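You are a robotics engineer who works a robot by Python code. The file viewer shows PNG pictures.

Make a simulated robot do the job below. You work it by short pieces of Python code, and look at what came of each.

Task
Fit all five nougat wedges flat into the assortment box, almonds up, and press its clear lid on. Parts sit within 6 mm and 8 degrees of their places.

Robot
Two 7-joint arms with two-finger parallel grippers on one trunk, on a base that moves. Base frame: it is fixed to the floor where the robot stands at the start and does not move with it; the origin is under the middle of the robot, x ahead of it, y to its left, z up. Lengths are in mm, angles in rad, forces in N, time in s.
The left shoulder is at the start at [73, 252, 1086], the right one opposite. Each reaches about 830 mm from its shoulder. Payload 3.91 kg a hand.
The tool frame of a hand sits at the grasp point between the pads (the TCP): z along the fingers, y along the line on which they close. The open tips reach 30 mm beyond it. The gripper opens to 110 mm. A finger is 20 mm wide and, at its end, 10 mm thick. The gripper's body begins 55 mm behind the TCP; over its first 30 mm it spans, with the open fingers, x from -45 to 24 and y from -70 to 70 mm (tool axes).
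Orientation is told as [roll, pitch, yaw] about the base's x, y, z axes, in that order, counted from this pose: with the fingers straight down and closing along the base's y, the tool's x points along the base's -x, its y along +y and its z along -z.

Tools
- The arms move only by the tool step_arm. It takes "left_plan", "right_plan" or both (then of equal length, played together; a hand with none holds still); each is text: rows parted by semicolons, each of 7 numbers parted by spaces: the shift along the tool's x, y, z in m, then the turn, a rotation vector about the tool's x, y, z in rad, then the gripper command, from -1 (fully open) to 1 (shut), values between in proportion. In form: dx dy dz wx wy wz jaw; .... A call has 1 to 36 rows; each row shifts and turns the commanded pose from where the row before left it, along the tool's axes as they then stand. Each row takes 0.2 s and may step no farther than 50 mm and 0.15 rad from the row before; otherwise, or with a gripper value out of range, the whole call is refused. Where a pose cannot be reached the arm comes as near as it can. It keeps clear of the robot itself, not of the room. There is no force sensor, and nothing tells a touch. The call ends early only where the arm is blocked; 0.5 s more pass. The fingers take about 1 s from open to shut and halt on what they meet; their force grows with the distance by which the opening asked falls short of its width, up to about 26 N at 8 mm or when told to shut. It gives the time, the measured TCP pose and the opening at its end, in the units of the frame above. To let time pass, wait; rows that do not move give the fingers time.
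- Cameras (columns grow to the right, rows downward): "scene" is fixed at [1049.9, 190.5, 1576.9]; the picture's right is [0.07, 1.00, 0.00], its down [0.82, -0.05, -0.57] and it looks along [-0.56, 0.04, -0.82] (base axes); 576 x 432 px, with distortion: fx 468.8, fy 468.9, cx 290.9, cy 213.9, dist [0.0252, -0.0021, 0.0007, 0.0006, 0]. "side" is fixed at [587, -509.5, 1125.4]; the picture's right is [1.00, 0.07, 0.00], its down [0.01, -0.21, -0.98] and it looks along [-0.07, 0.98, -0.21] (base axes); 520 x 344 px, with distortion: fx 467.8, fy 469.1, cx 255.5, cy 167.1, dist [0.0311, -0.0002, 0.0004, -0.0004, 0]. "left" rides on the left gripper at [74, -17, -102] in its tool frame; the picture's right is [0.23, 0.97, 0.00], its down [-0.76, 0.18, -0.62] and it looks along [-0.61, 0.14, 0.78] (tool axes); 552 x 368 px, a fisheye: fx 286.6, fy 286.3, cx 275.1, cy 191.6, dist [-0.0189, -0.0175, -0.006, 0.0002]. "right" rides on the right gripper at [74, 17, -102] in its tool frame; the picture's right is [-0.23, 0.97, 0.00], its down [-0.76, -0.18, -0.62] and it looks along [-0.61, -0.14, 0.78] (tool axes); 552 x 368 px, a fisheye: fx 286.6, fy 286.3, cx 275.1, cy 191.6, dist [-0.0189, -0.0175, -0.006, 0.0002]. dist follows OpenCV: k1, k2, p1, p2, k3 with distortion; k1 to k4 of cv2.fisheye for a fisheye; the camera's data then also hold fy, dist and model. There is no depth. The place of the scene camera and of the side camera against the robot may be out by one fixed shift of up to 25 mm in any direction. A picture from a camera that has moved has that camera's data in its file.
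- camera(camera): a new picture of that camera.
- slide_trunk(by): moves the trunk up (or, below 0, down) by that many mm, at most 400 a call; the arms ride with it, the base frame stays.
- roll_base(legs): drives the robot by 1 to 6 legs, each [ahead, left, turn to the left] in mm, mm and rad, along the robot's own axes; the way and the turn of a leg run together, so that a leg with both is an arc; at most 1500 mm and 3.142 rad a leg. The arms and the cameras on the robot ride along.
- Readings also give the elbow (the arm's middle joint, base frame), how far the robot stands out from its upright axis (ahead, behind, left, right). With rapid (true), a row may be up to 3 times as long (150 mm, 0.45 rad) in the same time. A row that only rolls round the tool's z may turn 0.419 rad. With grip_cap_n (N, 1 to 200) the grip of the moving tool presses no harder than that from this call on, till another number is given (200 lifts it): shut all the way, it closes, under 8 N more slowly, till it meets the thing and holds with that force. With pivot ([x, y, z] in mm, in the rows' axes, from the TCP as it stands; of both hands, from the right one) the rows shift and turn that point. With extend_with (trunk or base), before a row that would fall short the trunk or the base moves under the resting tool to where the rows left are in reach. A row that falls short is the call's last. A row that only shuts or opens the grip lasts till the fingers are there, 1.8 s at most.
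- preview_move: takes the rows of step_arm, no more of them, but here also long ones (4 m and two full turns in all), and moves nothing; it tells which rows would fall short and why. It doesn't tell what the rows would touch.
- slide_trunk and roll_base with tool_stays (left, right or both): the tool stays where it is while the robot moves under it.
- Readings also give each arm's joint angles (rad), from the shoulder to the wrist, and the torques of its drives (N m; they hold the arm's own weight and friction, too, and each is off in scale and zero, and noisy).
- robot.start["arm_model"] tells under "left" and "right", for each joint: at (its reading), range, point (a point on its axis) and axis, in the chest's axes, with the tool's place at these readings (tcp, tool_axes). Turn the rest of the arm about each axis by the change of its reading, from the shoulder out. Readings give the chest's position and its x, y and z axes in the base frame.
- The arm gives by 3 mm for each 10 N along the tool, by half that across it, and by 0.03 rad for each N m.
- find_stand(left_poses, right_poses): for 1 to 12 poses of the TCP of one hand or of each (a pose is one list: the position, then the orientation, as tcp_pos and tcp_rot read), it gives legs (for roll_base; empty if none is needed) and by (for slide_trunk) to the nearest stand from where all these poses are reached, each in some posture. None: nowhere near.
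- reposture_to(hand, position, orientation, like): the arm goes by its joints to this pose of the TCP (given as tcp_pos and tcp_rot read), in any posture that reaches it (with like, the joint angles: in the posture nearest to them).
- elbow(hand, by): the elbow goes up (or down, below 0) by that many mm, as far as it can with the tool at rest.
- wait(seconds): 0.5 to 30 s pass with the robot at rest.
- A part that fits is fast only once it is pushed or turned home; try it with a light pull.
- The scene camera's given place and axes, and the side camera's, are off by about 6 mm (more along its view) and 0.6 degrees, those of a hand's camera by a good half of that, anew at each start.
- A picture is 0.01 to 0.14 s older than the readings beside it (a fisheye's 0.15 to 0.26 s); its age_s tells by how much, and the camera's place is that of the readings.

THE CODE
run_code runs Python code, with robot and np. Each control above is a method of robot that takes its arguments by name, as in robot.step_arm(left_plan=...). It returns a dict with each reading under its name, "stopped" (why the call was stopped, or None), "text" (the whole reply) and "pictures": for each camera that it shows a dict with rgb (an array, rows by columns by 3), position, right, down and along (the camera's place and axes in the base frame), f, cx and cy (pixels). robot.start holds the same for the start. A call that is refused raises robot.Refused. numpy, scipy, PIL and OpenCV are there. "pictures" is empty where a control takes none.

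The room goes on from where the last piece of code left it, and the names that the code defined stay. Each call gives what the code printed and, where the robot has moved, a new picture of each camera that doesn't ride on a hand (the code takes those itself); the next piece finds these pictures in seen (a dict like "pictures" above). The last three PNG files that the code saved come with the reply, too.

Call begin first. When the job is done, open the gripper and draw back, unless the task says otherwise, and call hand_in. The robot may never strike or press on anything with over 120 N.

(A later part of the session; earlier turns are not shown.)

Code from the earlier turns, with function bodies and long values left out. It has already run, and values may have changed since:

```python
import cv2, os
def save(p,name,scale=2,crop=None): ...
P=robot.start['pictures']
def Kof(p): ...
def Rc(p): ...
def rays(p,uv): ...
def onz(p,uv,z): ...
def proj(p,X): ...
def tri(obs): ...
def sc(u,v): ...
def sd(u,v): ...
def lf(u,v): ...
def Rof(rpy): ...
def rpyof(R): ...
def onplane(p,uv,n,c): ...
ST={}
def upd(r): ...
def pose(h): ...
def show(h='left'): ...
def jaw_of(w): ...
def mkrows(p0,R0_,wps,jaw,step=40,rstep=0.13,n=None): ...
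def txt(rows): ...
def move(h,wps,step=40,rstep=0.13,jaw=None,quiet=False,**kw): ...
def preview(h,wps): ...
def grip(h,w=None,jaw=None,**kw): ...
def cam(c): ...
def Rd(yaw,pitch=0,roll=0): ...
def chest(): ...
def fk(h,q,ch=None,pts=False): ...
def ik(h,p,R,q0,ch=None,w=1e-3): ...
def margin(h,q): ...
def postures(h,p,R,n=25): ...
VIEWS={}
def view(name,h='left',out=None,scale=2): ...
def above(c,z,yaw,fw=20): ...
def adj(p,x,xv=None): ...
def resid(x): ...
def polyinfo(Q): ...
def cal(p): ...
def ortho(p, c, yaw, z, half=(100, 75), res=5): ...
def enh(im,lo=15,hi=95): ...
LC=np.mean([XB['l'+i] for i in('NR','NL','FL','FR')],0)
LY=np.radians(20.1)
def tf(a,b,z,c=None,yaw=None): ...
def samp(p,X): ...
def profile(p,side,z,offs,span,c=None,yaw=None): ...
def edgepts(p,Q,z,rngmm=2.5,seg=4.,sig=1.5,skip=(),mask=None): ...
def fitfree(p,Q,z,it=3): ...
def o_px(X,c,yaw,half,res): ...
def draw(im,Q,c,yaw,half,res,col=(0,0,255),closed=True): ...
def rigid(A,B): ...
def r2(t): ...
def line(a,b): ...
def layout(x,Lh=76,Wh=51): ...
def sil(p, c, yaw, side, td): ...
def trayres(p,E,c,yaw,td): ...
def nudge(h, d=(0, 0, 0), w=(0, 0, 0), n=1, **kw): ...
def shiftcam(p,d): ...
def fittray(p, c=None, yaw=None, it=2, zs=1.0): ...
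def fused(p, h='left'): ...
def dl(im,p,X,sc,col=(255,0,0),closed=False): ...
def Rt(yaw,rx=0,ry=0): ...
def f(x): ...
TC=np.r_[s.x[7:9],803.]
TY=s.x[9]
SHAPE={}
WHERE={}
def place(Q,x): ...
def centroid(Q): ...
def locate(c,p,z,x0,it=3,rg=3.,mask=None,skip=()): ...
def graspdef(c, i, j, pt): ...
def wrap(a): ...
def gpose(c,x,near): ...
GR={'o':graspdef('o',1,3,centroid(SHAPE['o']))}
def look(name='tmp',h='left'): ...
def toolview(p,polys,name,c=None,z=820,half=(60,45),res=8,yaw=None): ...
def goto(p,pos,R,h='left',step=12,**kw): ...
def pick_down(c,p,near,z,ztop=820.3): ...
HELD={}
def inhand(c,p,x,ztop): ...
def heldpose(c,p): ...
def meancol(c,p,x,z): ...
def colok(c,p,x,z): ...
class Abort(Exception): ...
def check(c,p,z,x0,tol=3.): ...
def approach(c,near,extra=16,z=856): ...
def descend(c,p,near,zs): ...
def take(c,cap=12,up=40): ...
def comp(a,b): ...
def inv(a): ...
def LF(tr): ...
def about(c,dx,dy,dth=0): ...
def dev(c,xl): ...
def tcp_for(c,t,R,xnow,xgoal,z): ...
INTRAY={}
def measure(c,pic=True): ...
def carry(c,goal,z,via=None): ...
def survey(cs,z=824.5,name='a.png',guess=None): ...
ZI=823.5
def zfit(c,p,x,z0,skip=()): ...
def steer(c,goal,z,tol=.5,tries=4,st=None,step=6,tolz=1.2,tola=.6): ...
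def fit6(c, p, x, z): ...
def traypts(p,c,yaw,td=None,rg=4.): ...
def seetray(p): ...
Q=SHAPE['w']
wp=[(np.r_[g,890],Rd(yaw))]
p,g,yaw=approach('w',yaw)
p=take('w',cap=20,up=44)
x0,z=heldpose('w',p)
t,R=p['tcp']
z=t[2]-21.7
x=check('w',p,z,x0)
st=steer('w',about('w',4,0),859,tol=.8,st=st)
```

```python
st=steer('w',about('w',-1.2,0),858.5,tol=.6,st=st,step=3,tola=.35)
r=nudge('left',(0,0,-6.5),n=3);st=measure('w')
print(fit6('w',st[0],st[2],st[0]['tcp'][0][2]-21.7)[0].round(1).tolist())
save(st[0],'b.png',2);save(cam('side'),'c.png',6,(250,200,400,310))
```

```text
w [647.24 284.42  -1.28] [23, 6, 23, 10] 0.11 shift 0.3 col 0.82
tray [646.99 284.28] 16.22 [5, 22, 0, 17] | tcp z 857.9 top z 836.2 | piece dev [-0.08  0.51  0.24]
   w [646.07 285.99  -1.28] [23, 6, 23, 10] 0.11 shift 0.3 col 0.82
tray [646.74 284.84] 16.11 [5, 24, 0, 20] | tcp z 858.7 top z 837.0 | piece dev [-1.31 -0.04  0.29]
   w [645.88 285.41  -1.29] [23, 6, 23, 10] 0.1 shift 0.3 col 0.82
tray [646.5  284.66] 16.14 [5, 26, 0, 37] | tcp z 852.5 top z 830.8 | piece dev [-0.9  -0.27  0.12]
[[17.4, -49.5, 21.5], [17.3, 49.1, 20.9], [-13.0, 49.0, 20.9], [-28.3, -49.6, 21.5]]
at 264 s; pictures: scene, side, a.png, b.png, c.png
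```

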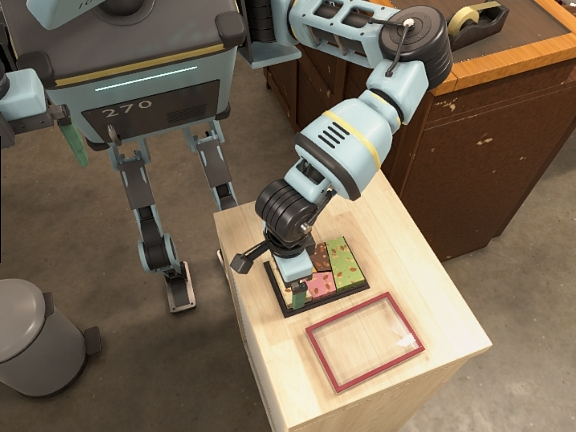

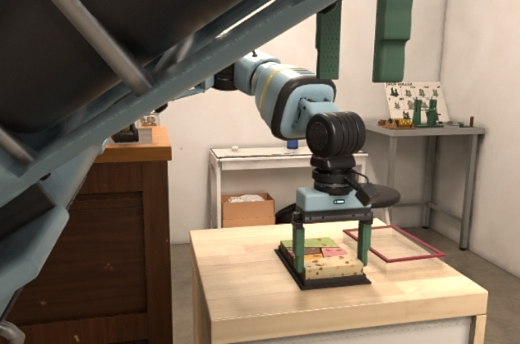

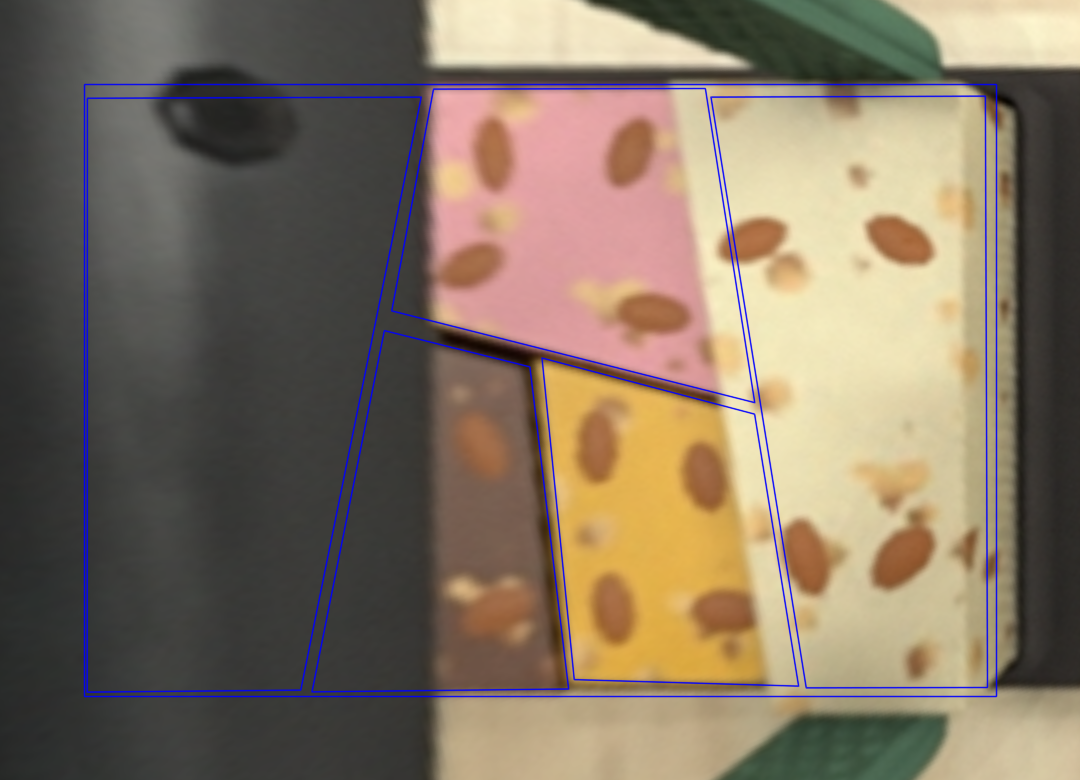

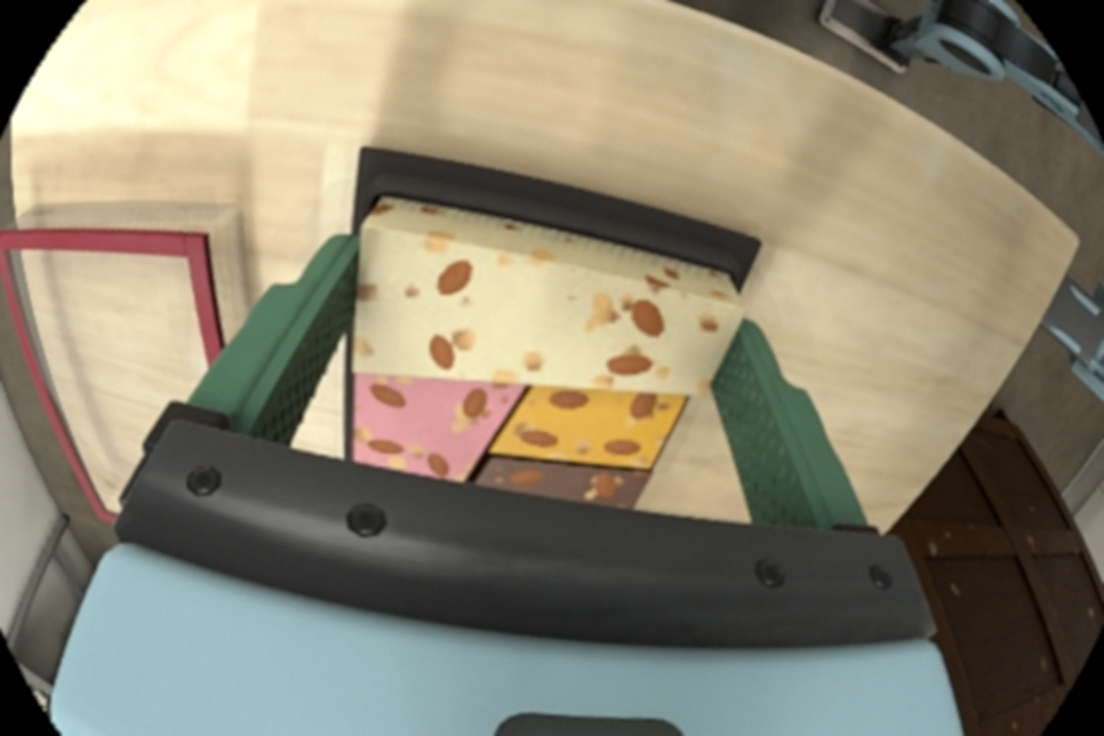

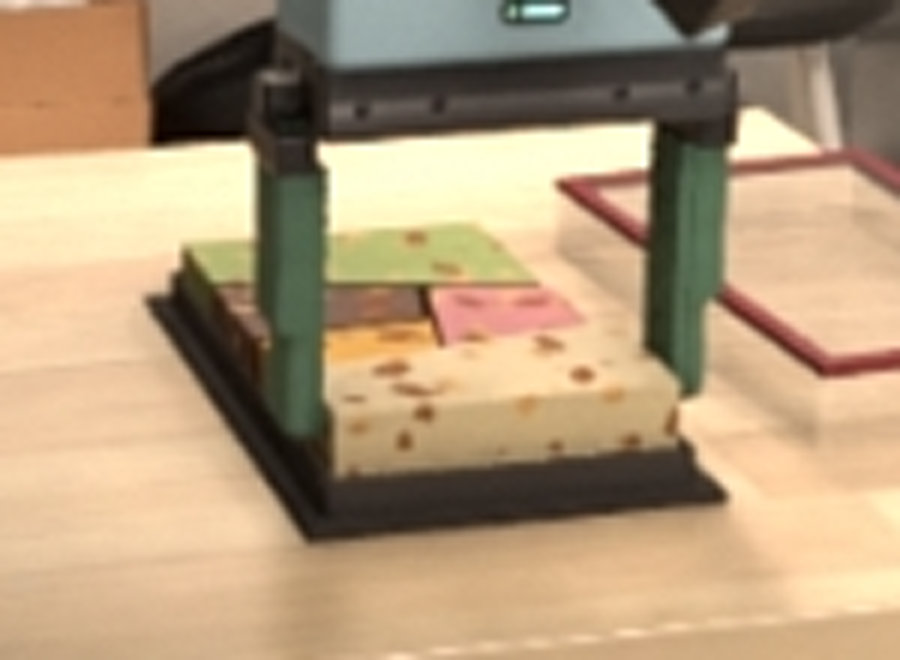

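```python
st=steer('w',about('w',-.2,0),847,tol=.7,st=st,step=3,tries=1)
dz=845.4-st[0]['tcp'][0][2];nudge('left',(0,0,dz));st=measure('w')
grip('left',jaw=-1);nudge('left',(0,0,45),n=5)
INTRAY['w']=st[3]
move('left',[(tf(0,0,900),Rd(TY))],jaw=-1,quiet=True)
p,tr=survey('obpgw',z=ZI);VIEWS['all_in']=VIEWS['tmp']
for c in 'obpgw':
    x=comp(LF(tr),INTRAY[c]);h_,m=fit6(c,p,x,ZI);print(c,(p['tcp'][0]+h_@p['tcp'][1].T)[:,2].round(1))
save(cam('side'),'c.png',6,(250,200,400,310))
```

```text
w [646.1  285.52  -1.29] [23, 6, 23, 10] 0.11 shift 0.4 col 0.82
tray [645.96 284.69] 16.19 [5, 24, 0, 23] | tcp z 847.1 top z 825.4 | piece dev [-0.75  0.16 -0.21]
   w [647.44 284.9   -1.29] [23, 6, 23, 10] 0.11 shift 0.3 col 0.82
tray [647.51 283.95] 16.17 [5, 25, 0, 38] | tcp z 845.7 top z 824.0 | piece dev [-0.93  0.08 -0.12]
grip 109.8 None
tray [645.66 284.84] 16.13 [55, 0, 3, 19]
o [-0.77  1.31 -0.55] [7, 10, 8, 12] 0.09 0.75
b [-0.4  -0.29 -0.06] [9, 14, 4, 12] 0.16 0.8125
p [-0.23  0.66  0.12] [14, 8, 10, 11] 0.1 0.7875
g [-0.41 -0.49  0.04] [23, 12, 23, 7] 0.1 0.75
w [-0.25  0.16 -0.14] [21, 6, 23, 10] 0.1 0.775
o [822.7 824.  823.6 822.1]
b [833.6 839.5 831.4 828.7]
p [827.6 825.1 824.6 826.3]
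g [826.  824.2 823.8 825.8]
w [823.7 823.2 823.2 823.6]
at 272 s; pictures: scene, side, a.png, c.png
```

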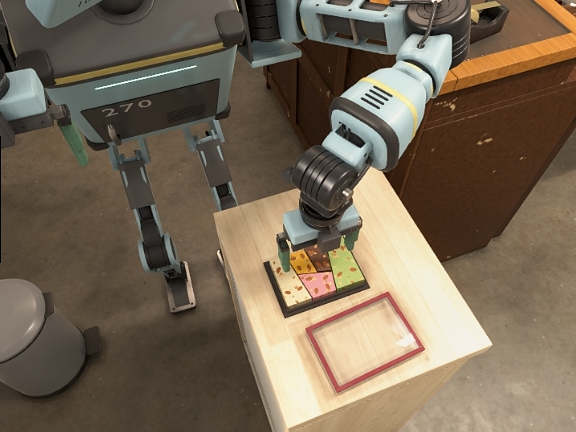

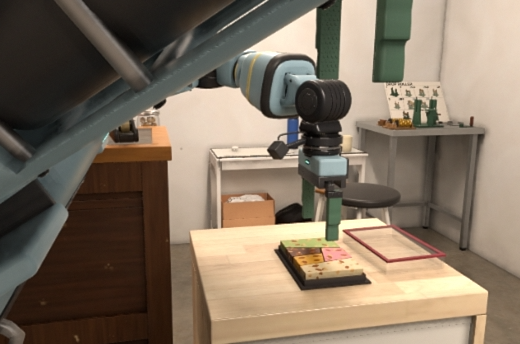

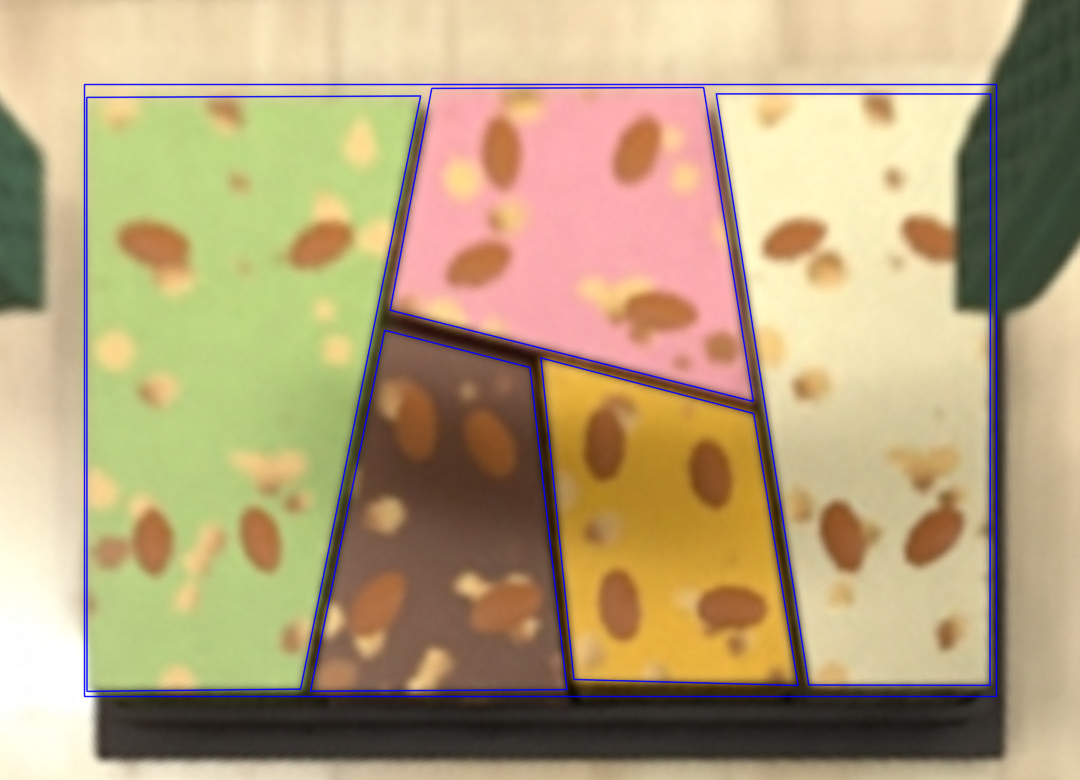

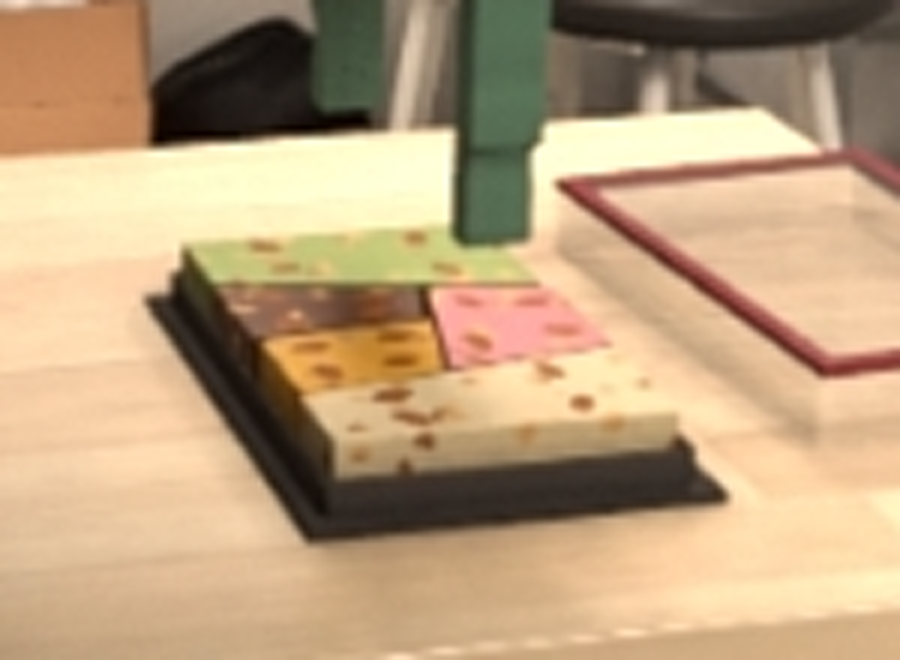

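```python
def lt(a,b,z): return tf(a,b,z,LC,LY)
move('left',[(lt(-60,0,880),Rd(LY))],quiet=True);view('l_a')
move('left',[(lt(10,0,885),Rd(LY))],quiet=True);view('l_b')
move('left',[(lt(0,80,875),Rd(LY-1.57))],quiet=True);view('l_c')
move('left',[(lt(0,10,885),Rd(LY-1.57))],quiet=True);view('l_d');show()
ims=[]
for k in('l_a','l_c'):
    p=fused(VIEWS[k]);im=enh(ortho(p,LC,LY,801,(100,75),5),90,255);
    draw(im,[lt(a,b,0) for a,b in[(-57.2,-82),(57.2,-82),(57.2,82),(-57.2,82)]],LC,LY,(100,75),5);ims.append(im)
save(ims[0],'a.png',1.2);save(ims[1],'b.png',1.2);save(VIEWS['l_c'],'c.png',2)
```

```text
t 279.8 left [778.3, 358.8, 886.3] [0.001, 0.005, -1.222] w 109.8 q [2.232, 0.469, -1.843, 1.122, 1.761, -1.428, -0.885] elb [480.8, 429.9, 1114.3] chest [273.6, -20.3, 1094.7] stopped None
at 280 s; pictures: scene, side, a.png, b.png, c.png
```

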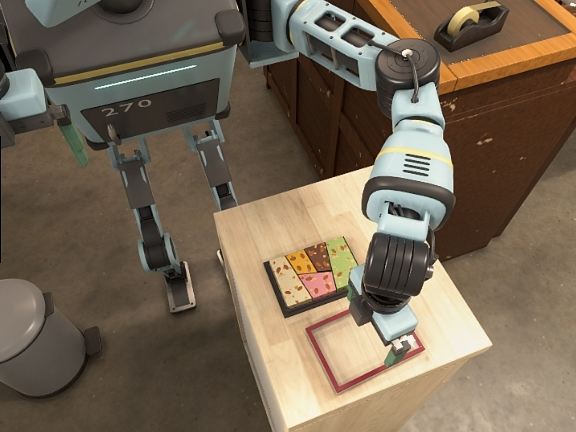

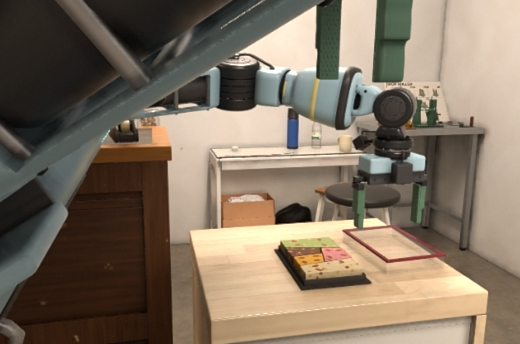

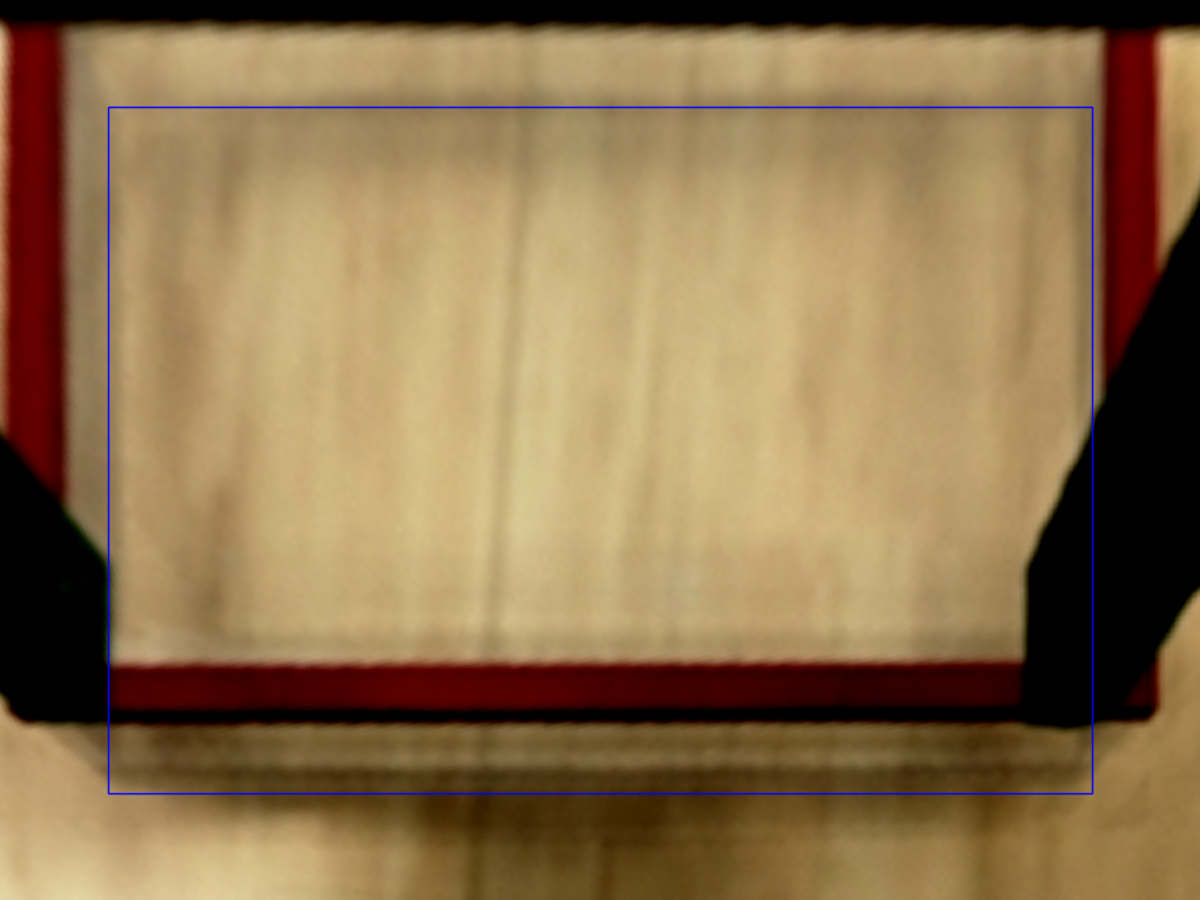

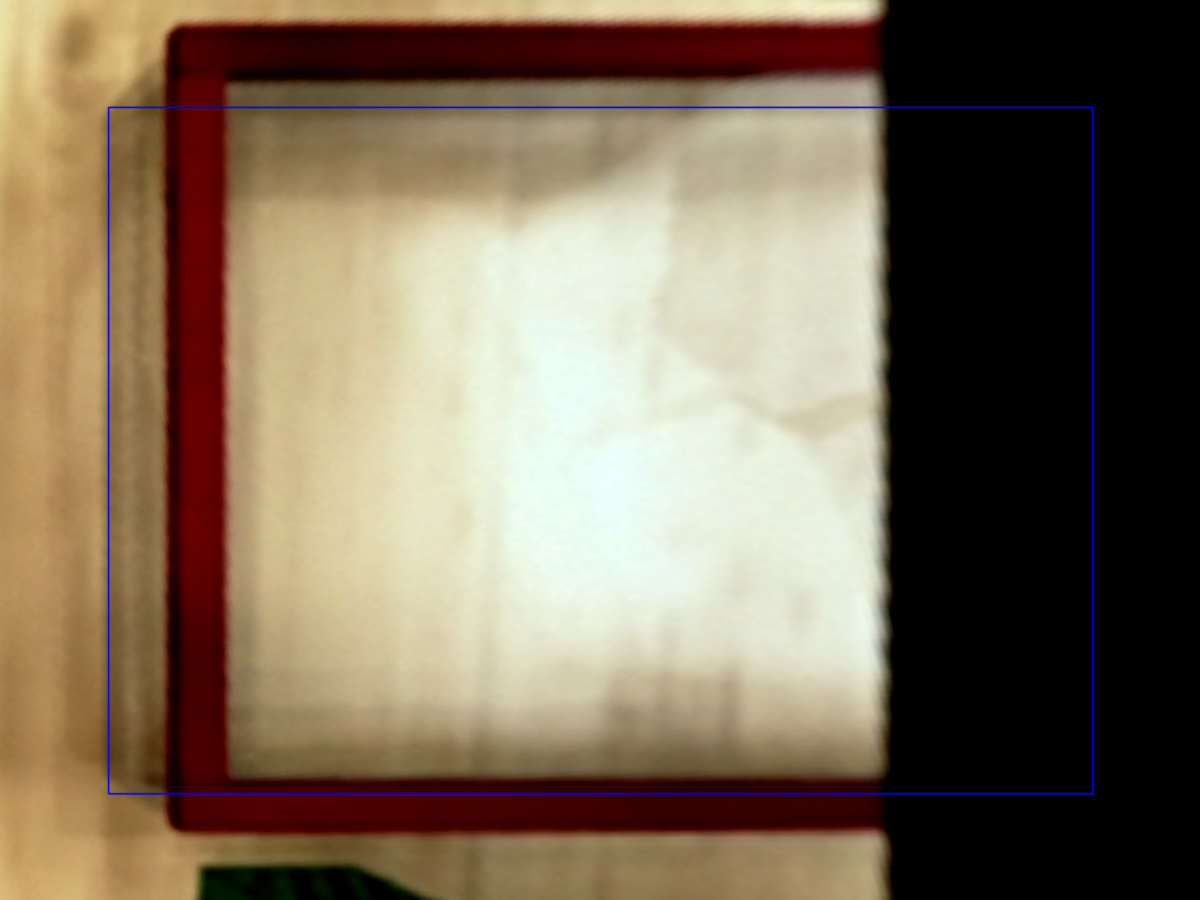

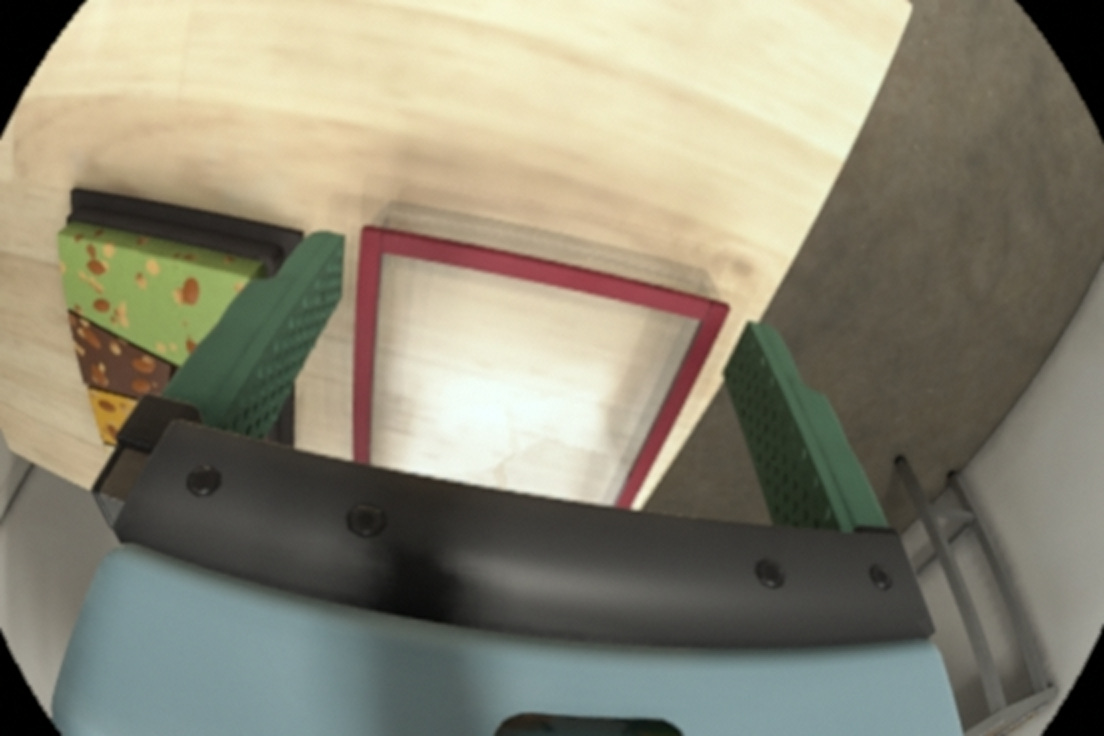

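```python
move('left',[(lt(-40,0,960),Rd(LY-np.pi/2))])
r=upd(robot.roll_base(legs=[[10,185,0]]));print(r['text'])
for nm,pos,R in[('pickR',lt(0,-92,838),Rd(LY+np.pi/2)),('placeR',tf(0,-92,842),Rd(TY+np.pi/2))]:
    print(nm)
    for m,q,e in postures('right',pos,R,14)[:6]: print(round(m,2),q,e.round(0))
```

```text
t 280.9 left [746.9, 339.4, 956.2] [-0.002, -0.003, -1.223] w 109.8 q [2.37, 0.545, -1.812, 1.318, 1.815, -1.527, -0.764] elb [456.3, 449.0, 1153.7] chest [274.3, -20.0, 1093.5] stopped None
   err [ 1.8  2.7 -3.8] [-0.004, 0.001, -0.003]
time: 285.1
left_tcp_pos: [708.6, 502.8, 957.1]
left_tcp_rot: [-0.004, -0.001, -1.226]
left_grip_width: 109.8
left_joint angles: [2.37, 0.543, -1.812, 1.318, 1.815, -1.529, -0.766]
left_joint torques: [18.38, -0.86, 8.35, -1.11, -0.04, 0.11, 0.06]
left_elbow: [417.8, 614.3, 1153.6]
right_tcp_pos: [602.0, 74.7, 1160.3]
right_tcp_rot: [-0.001, 0.002, 0.282]
right_grip_width: 110.1
right_joint angles: [2.653, 0.693, -1.372, 1.901, -0.965, 1.915, -1.78]
right_joint torques: [15.37, -1.56, 7.1, -2.1, 0.21, -0.01, 0.1]
right_elbow: [600.6, -211.8, 1228.5]
trunk travel left (down, up): [-348.0, 167.0]
robot x, y, heading: [180.9, 126.4, 0.284]
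stands out: [682.0, 307.0, 475.0, 510.0]
chest position: [235.1, 143.8, 1094.8]
chest axes: [[0.8242, 0.2389, -0.5135], [-0.2787, 0.9604, -0.0005], [0.493, 0.1435, 0.8581]]
stopped in leg 1: the robot was blocked; the commanded pose is now the measured one
pickR
0.45 [ 1.97  0.05 -1.47  0.82  1.41 -1.54 -0.87] [ 636.   13. 1042.]
0.19 [ 1.71 -0.08 -0.75  0.82 -2.47  1.81  2.11] [609.  40. 976.]
placeR
0.55 [ 2.34  0.35 -2.01  1.75  1.73 -1.18 -0.25] [ 651.  -90. 1144.]
0.47 [ 1.98  0.42 -1.57  1.75  1.45 -1.54 -0.25] [ 653. -111. 1045.]
0.45 [ 2.42  0.31 -2.12  1.75  1.81 -1.09 -0.27] [ 645.  -79. 1168.]
0.13 [ 1.87  0.42 -1.43  1.75 -1.78  1.65  2.88] [ 648. -111. 1013.]
0.02 [ 1.54  0.3  -1.    1.75 -2.09  1.99  2.74] [613. -86. 921.]
at 285 s; pictures: scene, side
```

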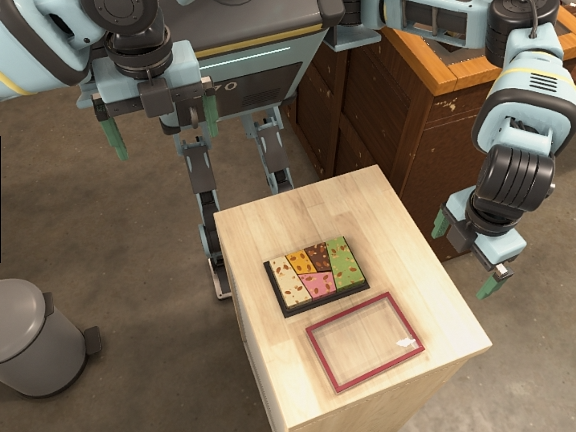

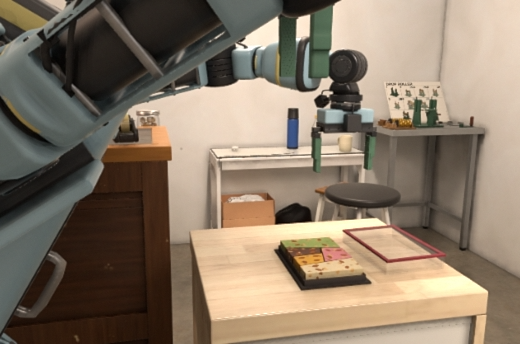

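```python
s1=cam('scene');d1=cam('side')
a=np.hstack([P['scene']['rgb'][0:200,250:576],s1['rgb'][0:200,250:576]]);save(a,'a.png',2.2)
b=np.hstack([P['side']['rgb'][60:344,0:230],d1['rgb'][60:344,0:230]]);save(b,'b.png',3)
def shift(A,B,box):
    x0,y0,x1,y1=box;T=cv2.cvtColor(A[y0:y1,x0:x1],cv2.COLOR_RGB2GRAY);Sg=cv2.cvtColor(B[max(0,y0-6):y1+6,x0-6:x1+6],cv2.COLOR_RGB2GRAY);m=cv2.matchTemplate(Sg,T,cv2.TM_CCOEFF_NORMED);i=np.unravel_index(m.argmax(),m.shape);return i[1]-6,i[0]-min(6,y0),round(float(m.max()),2)
print('table corner',shift(P['scene']['rgb'],s1['rgb'],(275,405,305,425)),shift(P['scene']['rgb'],s1['rgb'],(470,330,500,360)),'cabinet',shift(P['scene']['rgb'],s1['rgb'],(420,70,460,110)),'dispenser',shift(P['side']['rgb'],d1['rgb'],(112,122,142,145)),shift(P['scene']['rgb'],s1['rgb'],(432,36,462,56)))
save(cam('left'),'c.png',2)
```

```text
table corner (np.int64(0), np.int64(0), 1.0) (np.int64(0), np.int64(0), 1.0) cabinet (np.int64(0), np.int64(0), 1.0) dispenser (np.int64(0), np.int64(0), 0.85) (np.int64(-6), np.int64(3), 0.58)
at 285 s; pictures: a.png, b.png, c.png
```

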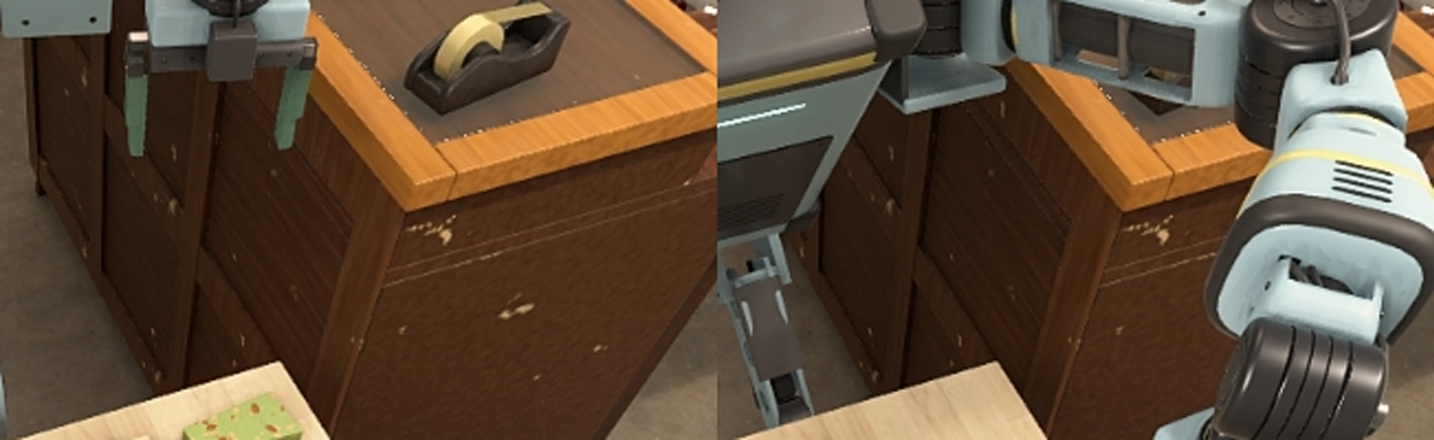

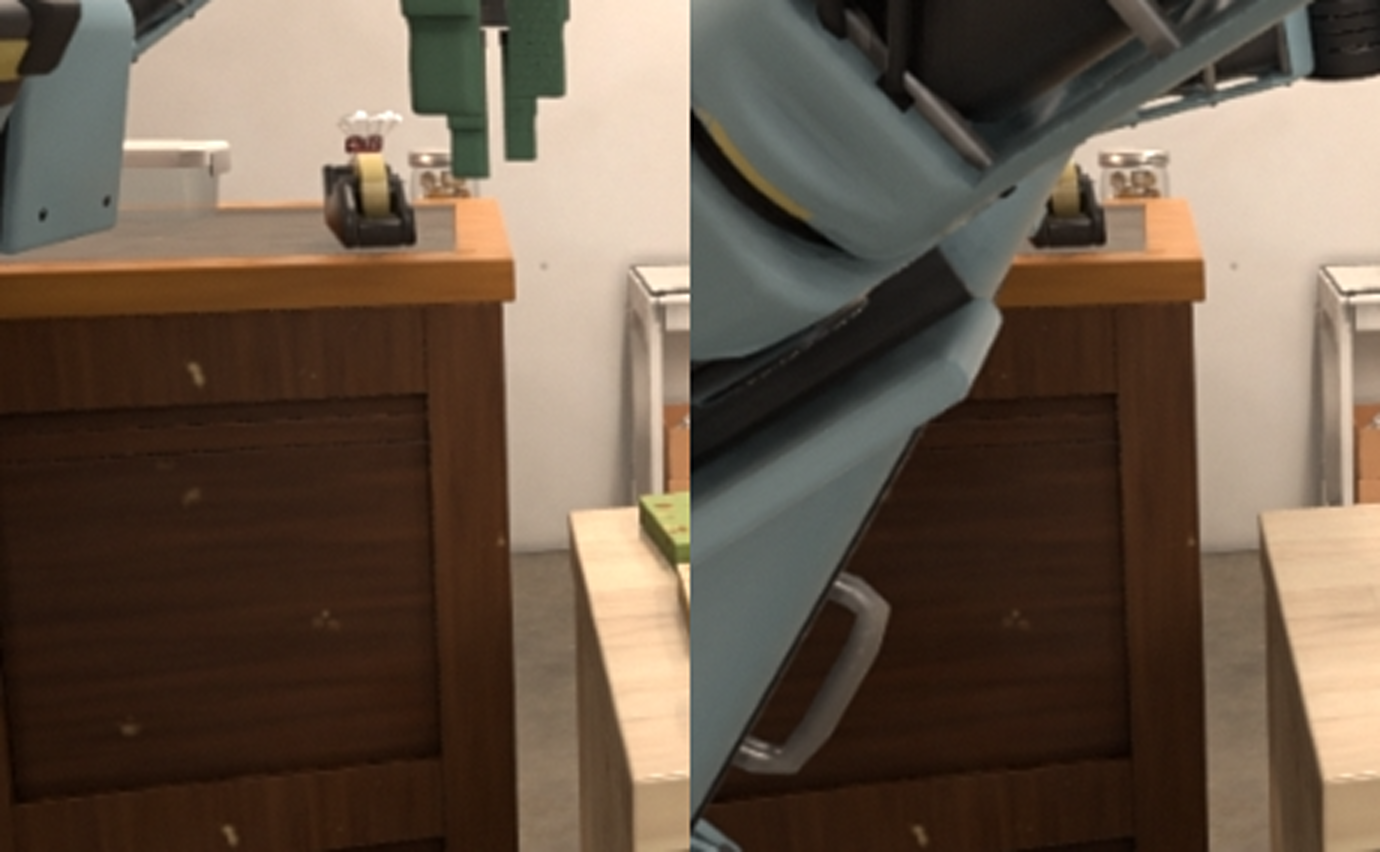

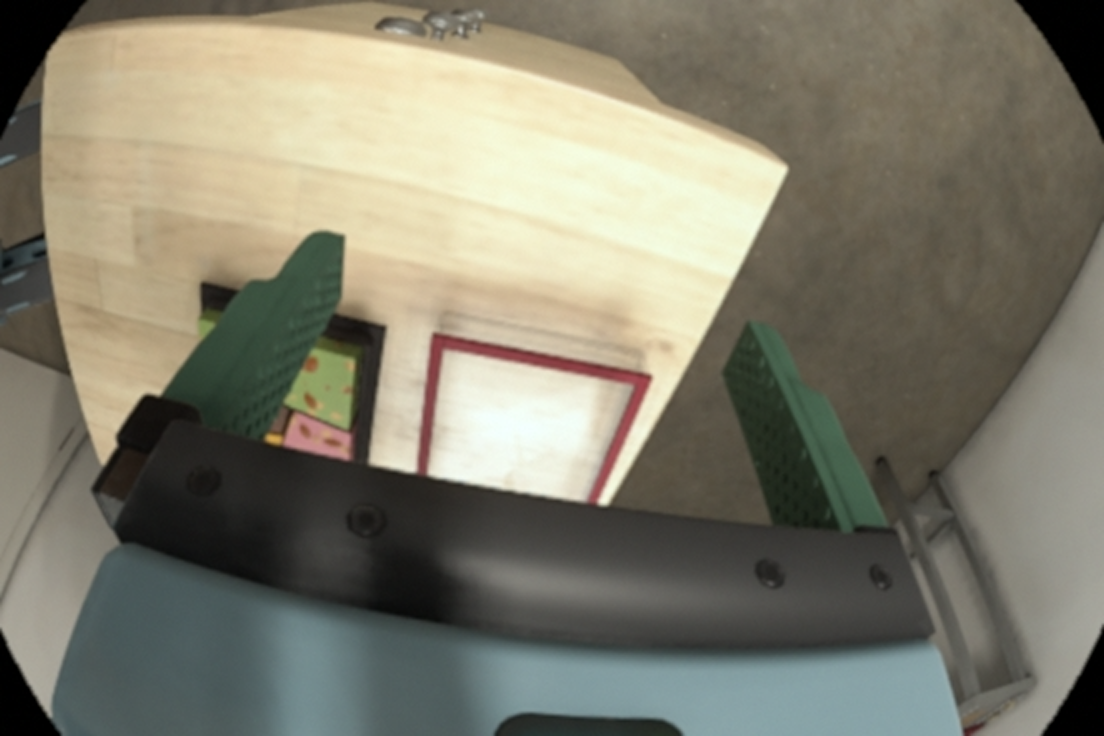

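```python
tgt=np.array([610,150,1040.]);q,e=ik('right',tgt,Rd(TY+np.pi/2),np.array([2.3,0.35,-1.9,1.8,1.7,-1.3,-0.25]));print(q,e,fk('right',q,pts=True)[2][3])
r=upd(robot.reposture_to(hand='right',position=list(tgt),orientation=[0,0,TY+np.pi/2],like=list(q)));show('right')
wp=[([540,230,990],Rd(TY+np.pi-.3))];print(preview('right',wp));move('right',wp)
p=view('r_back','right','a.png')
```

```text
[ 2.56  0.54 -1.63  1.97  1.99 -1.58 -0.15] 1.9506927626328845e-05 [ 623.36 -158.   1213.48]
t 291.2 right [609.5, 150.1, 1040.1] [-0.002, 0.001, 1.851] w 110.1 q [2.506, 0.543, -1.559, 1.97, 1.963, -1.635, -0.126] elb [628.2, -158.2, 1198.0] chest [235.6, 143.5, 1093.7] stopped None
every row is in reach
t 293.8 right [541.5, 230.8, 991.6] [0.001, 0.001, 3.131] w 110.1 q [2.339, 0.26, -1.48, 1.977, 1.829, -1.62, -1.115] elb [646.3, -60.6, 1161.0] chest [235.4, 143.5, 1091.4] stopped None
   err [1.5 0.8 1.6] [-0.001, -0.001, 0.007]
at 294 s; pictures: scene, side, a.png
```

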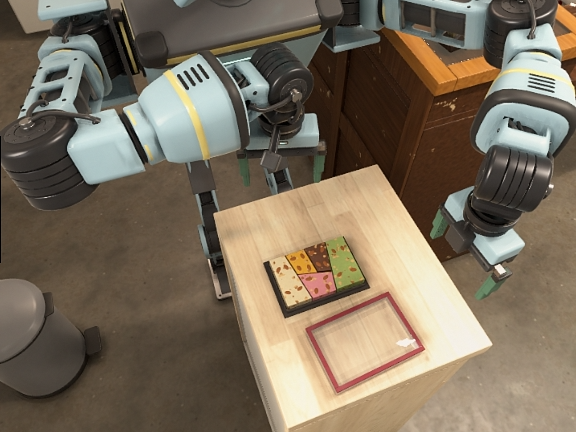

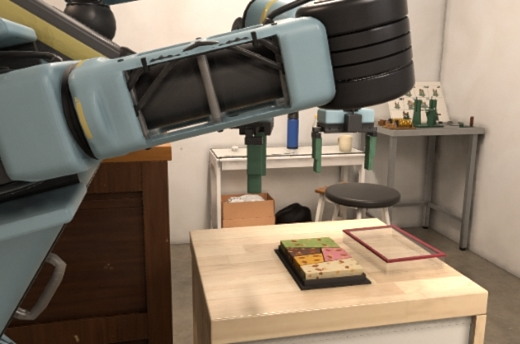

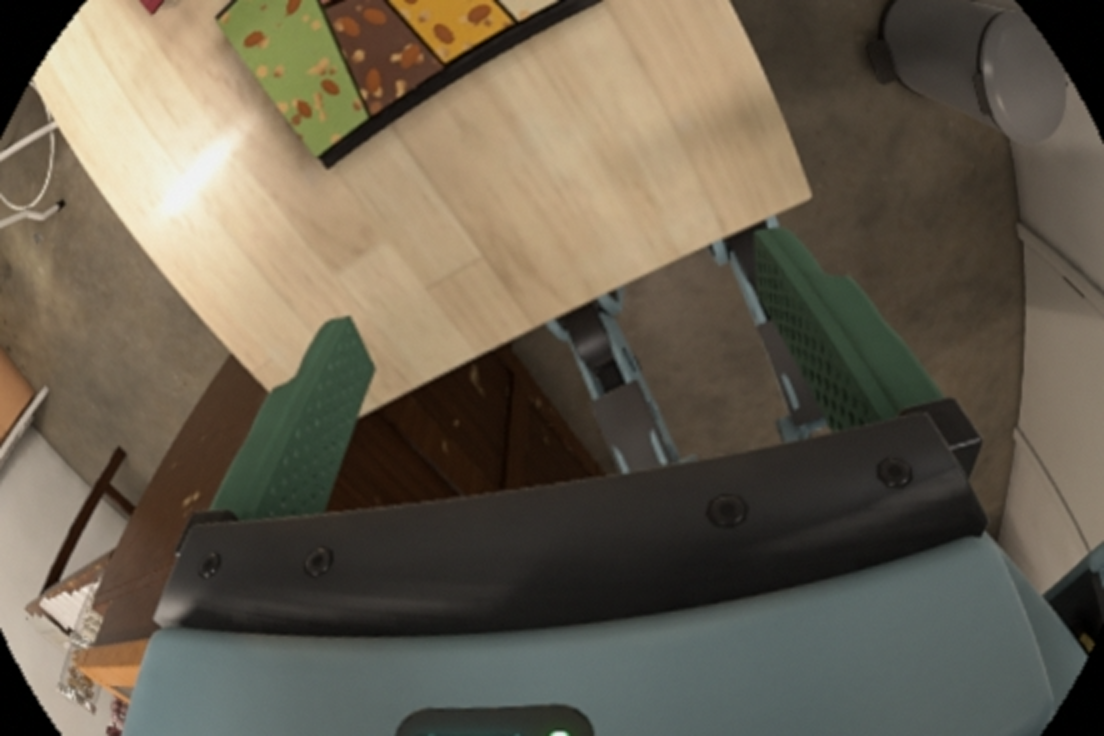

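```python
wp=[([540,150,990],Rd(TY+2.2)),([490,85,980],Rd(TY+np.pi/2))];pv=preview('right',wp);print(pv)
if 'every' in pv:
    move('right',wp);p=view('r_edge','right','a.png')
    wp=[([500,150,1000],Rd(TY+np.pi/2+.5,-.5))];pv=preview('right',wp);print(pv)
```

```text
every row is in reach
t 296.7 right [489.3, 84.5, 978.7] [-0.002, -0.003, 1.85] w 110.1 q [2.484, 0.658, -1.564, 2.51, 1.934, -1.47, 0.267] elb [626.5, -193.8, 1189.0] chest [236.0, 144.0, 1093.6] stopped None
   err [-0.7 -0.5 -1.3] [0.003, -0.001, -0.003]
every row is in reach
at 297 s; pictures: scene, side, a.png
```

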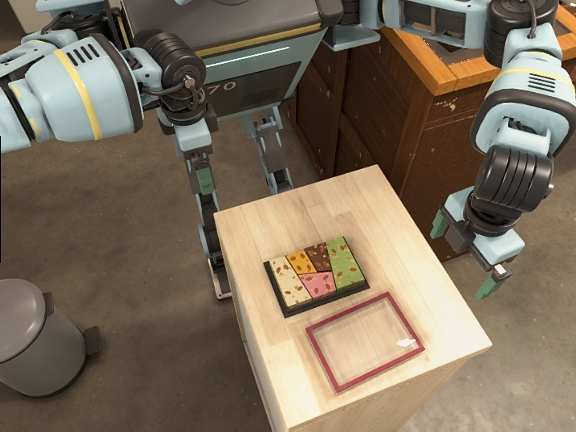

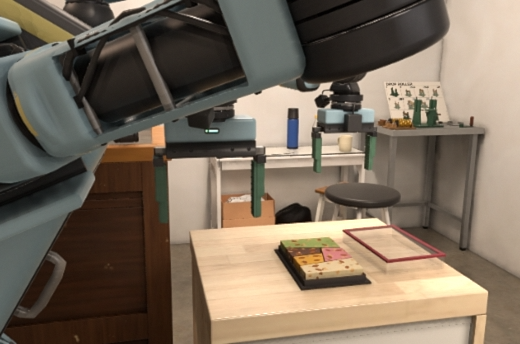

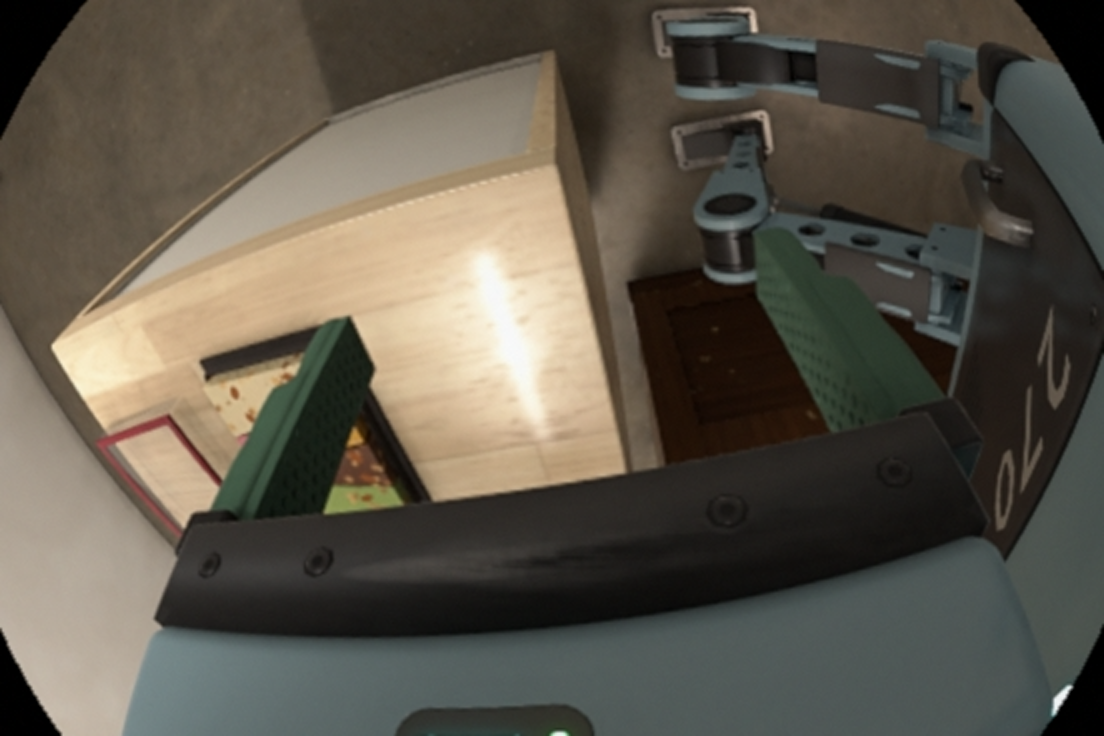

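```python
move('right',[([600,160,980],Rd(TY+np.pi/2))])
r=upd(robot.roll_base(legs=[[35,-25,0]]));print(r['stopped'],r['robot x, y, heading'])
RV=[('r1',tf(0,-60,890),Rd(TY+np.pi/2)),('r2',lt(0,-60,890),Rd(LY+np.pi/2)),('r3',lt(-30,-10,900),Rd(LY)),('r4',tf(0,0,900),Rd(TY)),('r5',tf(0,0,900),Rd(TY+np.pi-.1)),('r6',lt(-20,0,900),Rd(LY+np.pi-.1)),
    ('r7',TC+[0,0,10]-Rt(TY+np.pi/2,0,.4)@np.array([10,0,110.]),Rt(TY+np.pi/2,0,.4)),('r8',TC+[0,0,10]-Rt(TY+np.pi/2,.35,0)@np.array([10,0,110.]),Rt(TY+np.pi/2,.35,0)),('r9',TC+[0,0,10]-Rt(TY+np.pi/2,-.35,0)@np.array([10,0,110.]),Rt(TY+np.pi/2,-.35,0))]
for k,pos,R in RV:
    wp=[(pos,R)] if k!='r5' else [(tf(0,0,900),Rd(TY+1.5)),(pos,R)]
    pv=preview('right',wp)
    if 'every row' in pv:
        r=move('right',wp,quiet=True);view(k,'right');print(k,ST['right_tcp_pos'],ST['right_joint angles'],ST['right_elbow'])
        if r['stopped']: break
    else: print(k,pv)
save(VIEWS['r1'],'a.png',2);save(VIEWS['r2'],'b.png',2)
```

```text
t 298.5 right [598.1, 161.5, 980.0] [0.003, -0.003, 1.854] w 110.1 q [2.409, 0.517, -1.616, 2.04, 1.85, -1.545, -0.058] elb [642.2, -145.8, 1170.6] chest [234.3, 144.0, 1092.1] stopped None
   err [-1.9  1.5  0. ] [0.002, 0.004, 0.001]
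stopped in leg 1: the robot was blocked (the scanner: something stands in the base's way); the commanded pose is now the measured one [180.8, 126.6, 0.284]
r1 [662.7, 226.3, 890.1] [2.25, 0.332, -1.73, 1.709, 1.681, -1.442, -0.211] [651.9, -82.9, 1115.4]
r2 [806.3, 295.6, 890.7] [2.154, -0.052, -1.7, 0.719, 1.698, -1.518, -0.873] [627.5, 42.8, 1093.9]
r3 [756.8, 329.7, 899.5] [2.173, -0.084, -1.737, 0.857, 1.735, -1.491, 0.859] [619.6, 51.7, 1110.2]
r4 [645.9, 283.4, 897.7] [2.22, 0.155, -1.735, 1.557, 1.693, -1.426, 1.382] [646.0, -22.3, 1128.5]
r5 [645.3, 286.5, 902.4] [2.187, 0.155, -1.648, 1.552, 1.653, -1.51, -1.651] [646.6, -22.9, 1109.7]
r6 [765.3, 341.9, 899.6] [2.129, -0.154, -1.607, 0.71, 1.618, -1.56, -2.248] [610.7, 74.1, 1091.7]
r7 [629.8, 336.1, 908.9] [2.155, -0.246, -1.67, 1.094, 1.567, -1.883, -0.251] [592.1, 99.5, 1103.5]
r8 [606.5, 283.8, 917.9] [2.238, 0.161, -1.663, 1.895, 1.325, -1.518, 0.182] [646.1, -23.7, 1127.1]
r9 [681.3, 306.4, 917.0] [2.096, -0.037, -1.517, 0.97, 1.833, -1.796, -0.524] [629.4, 41.0, 1084.4]
at 325 s; pictures: scene, side, a.png, b.png
```

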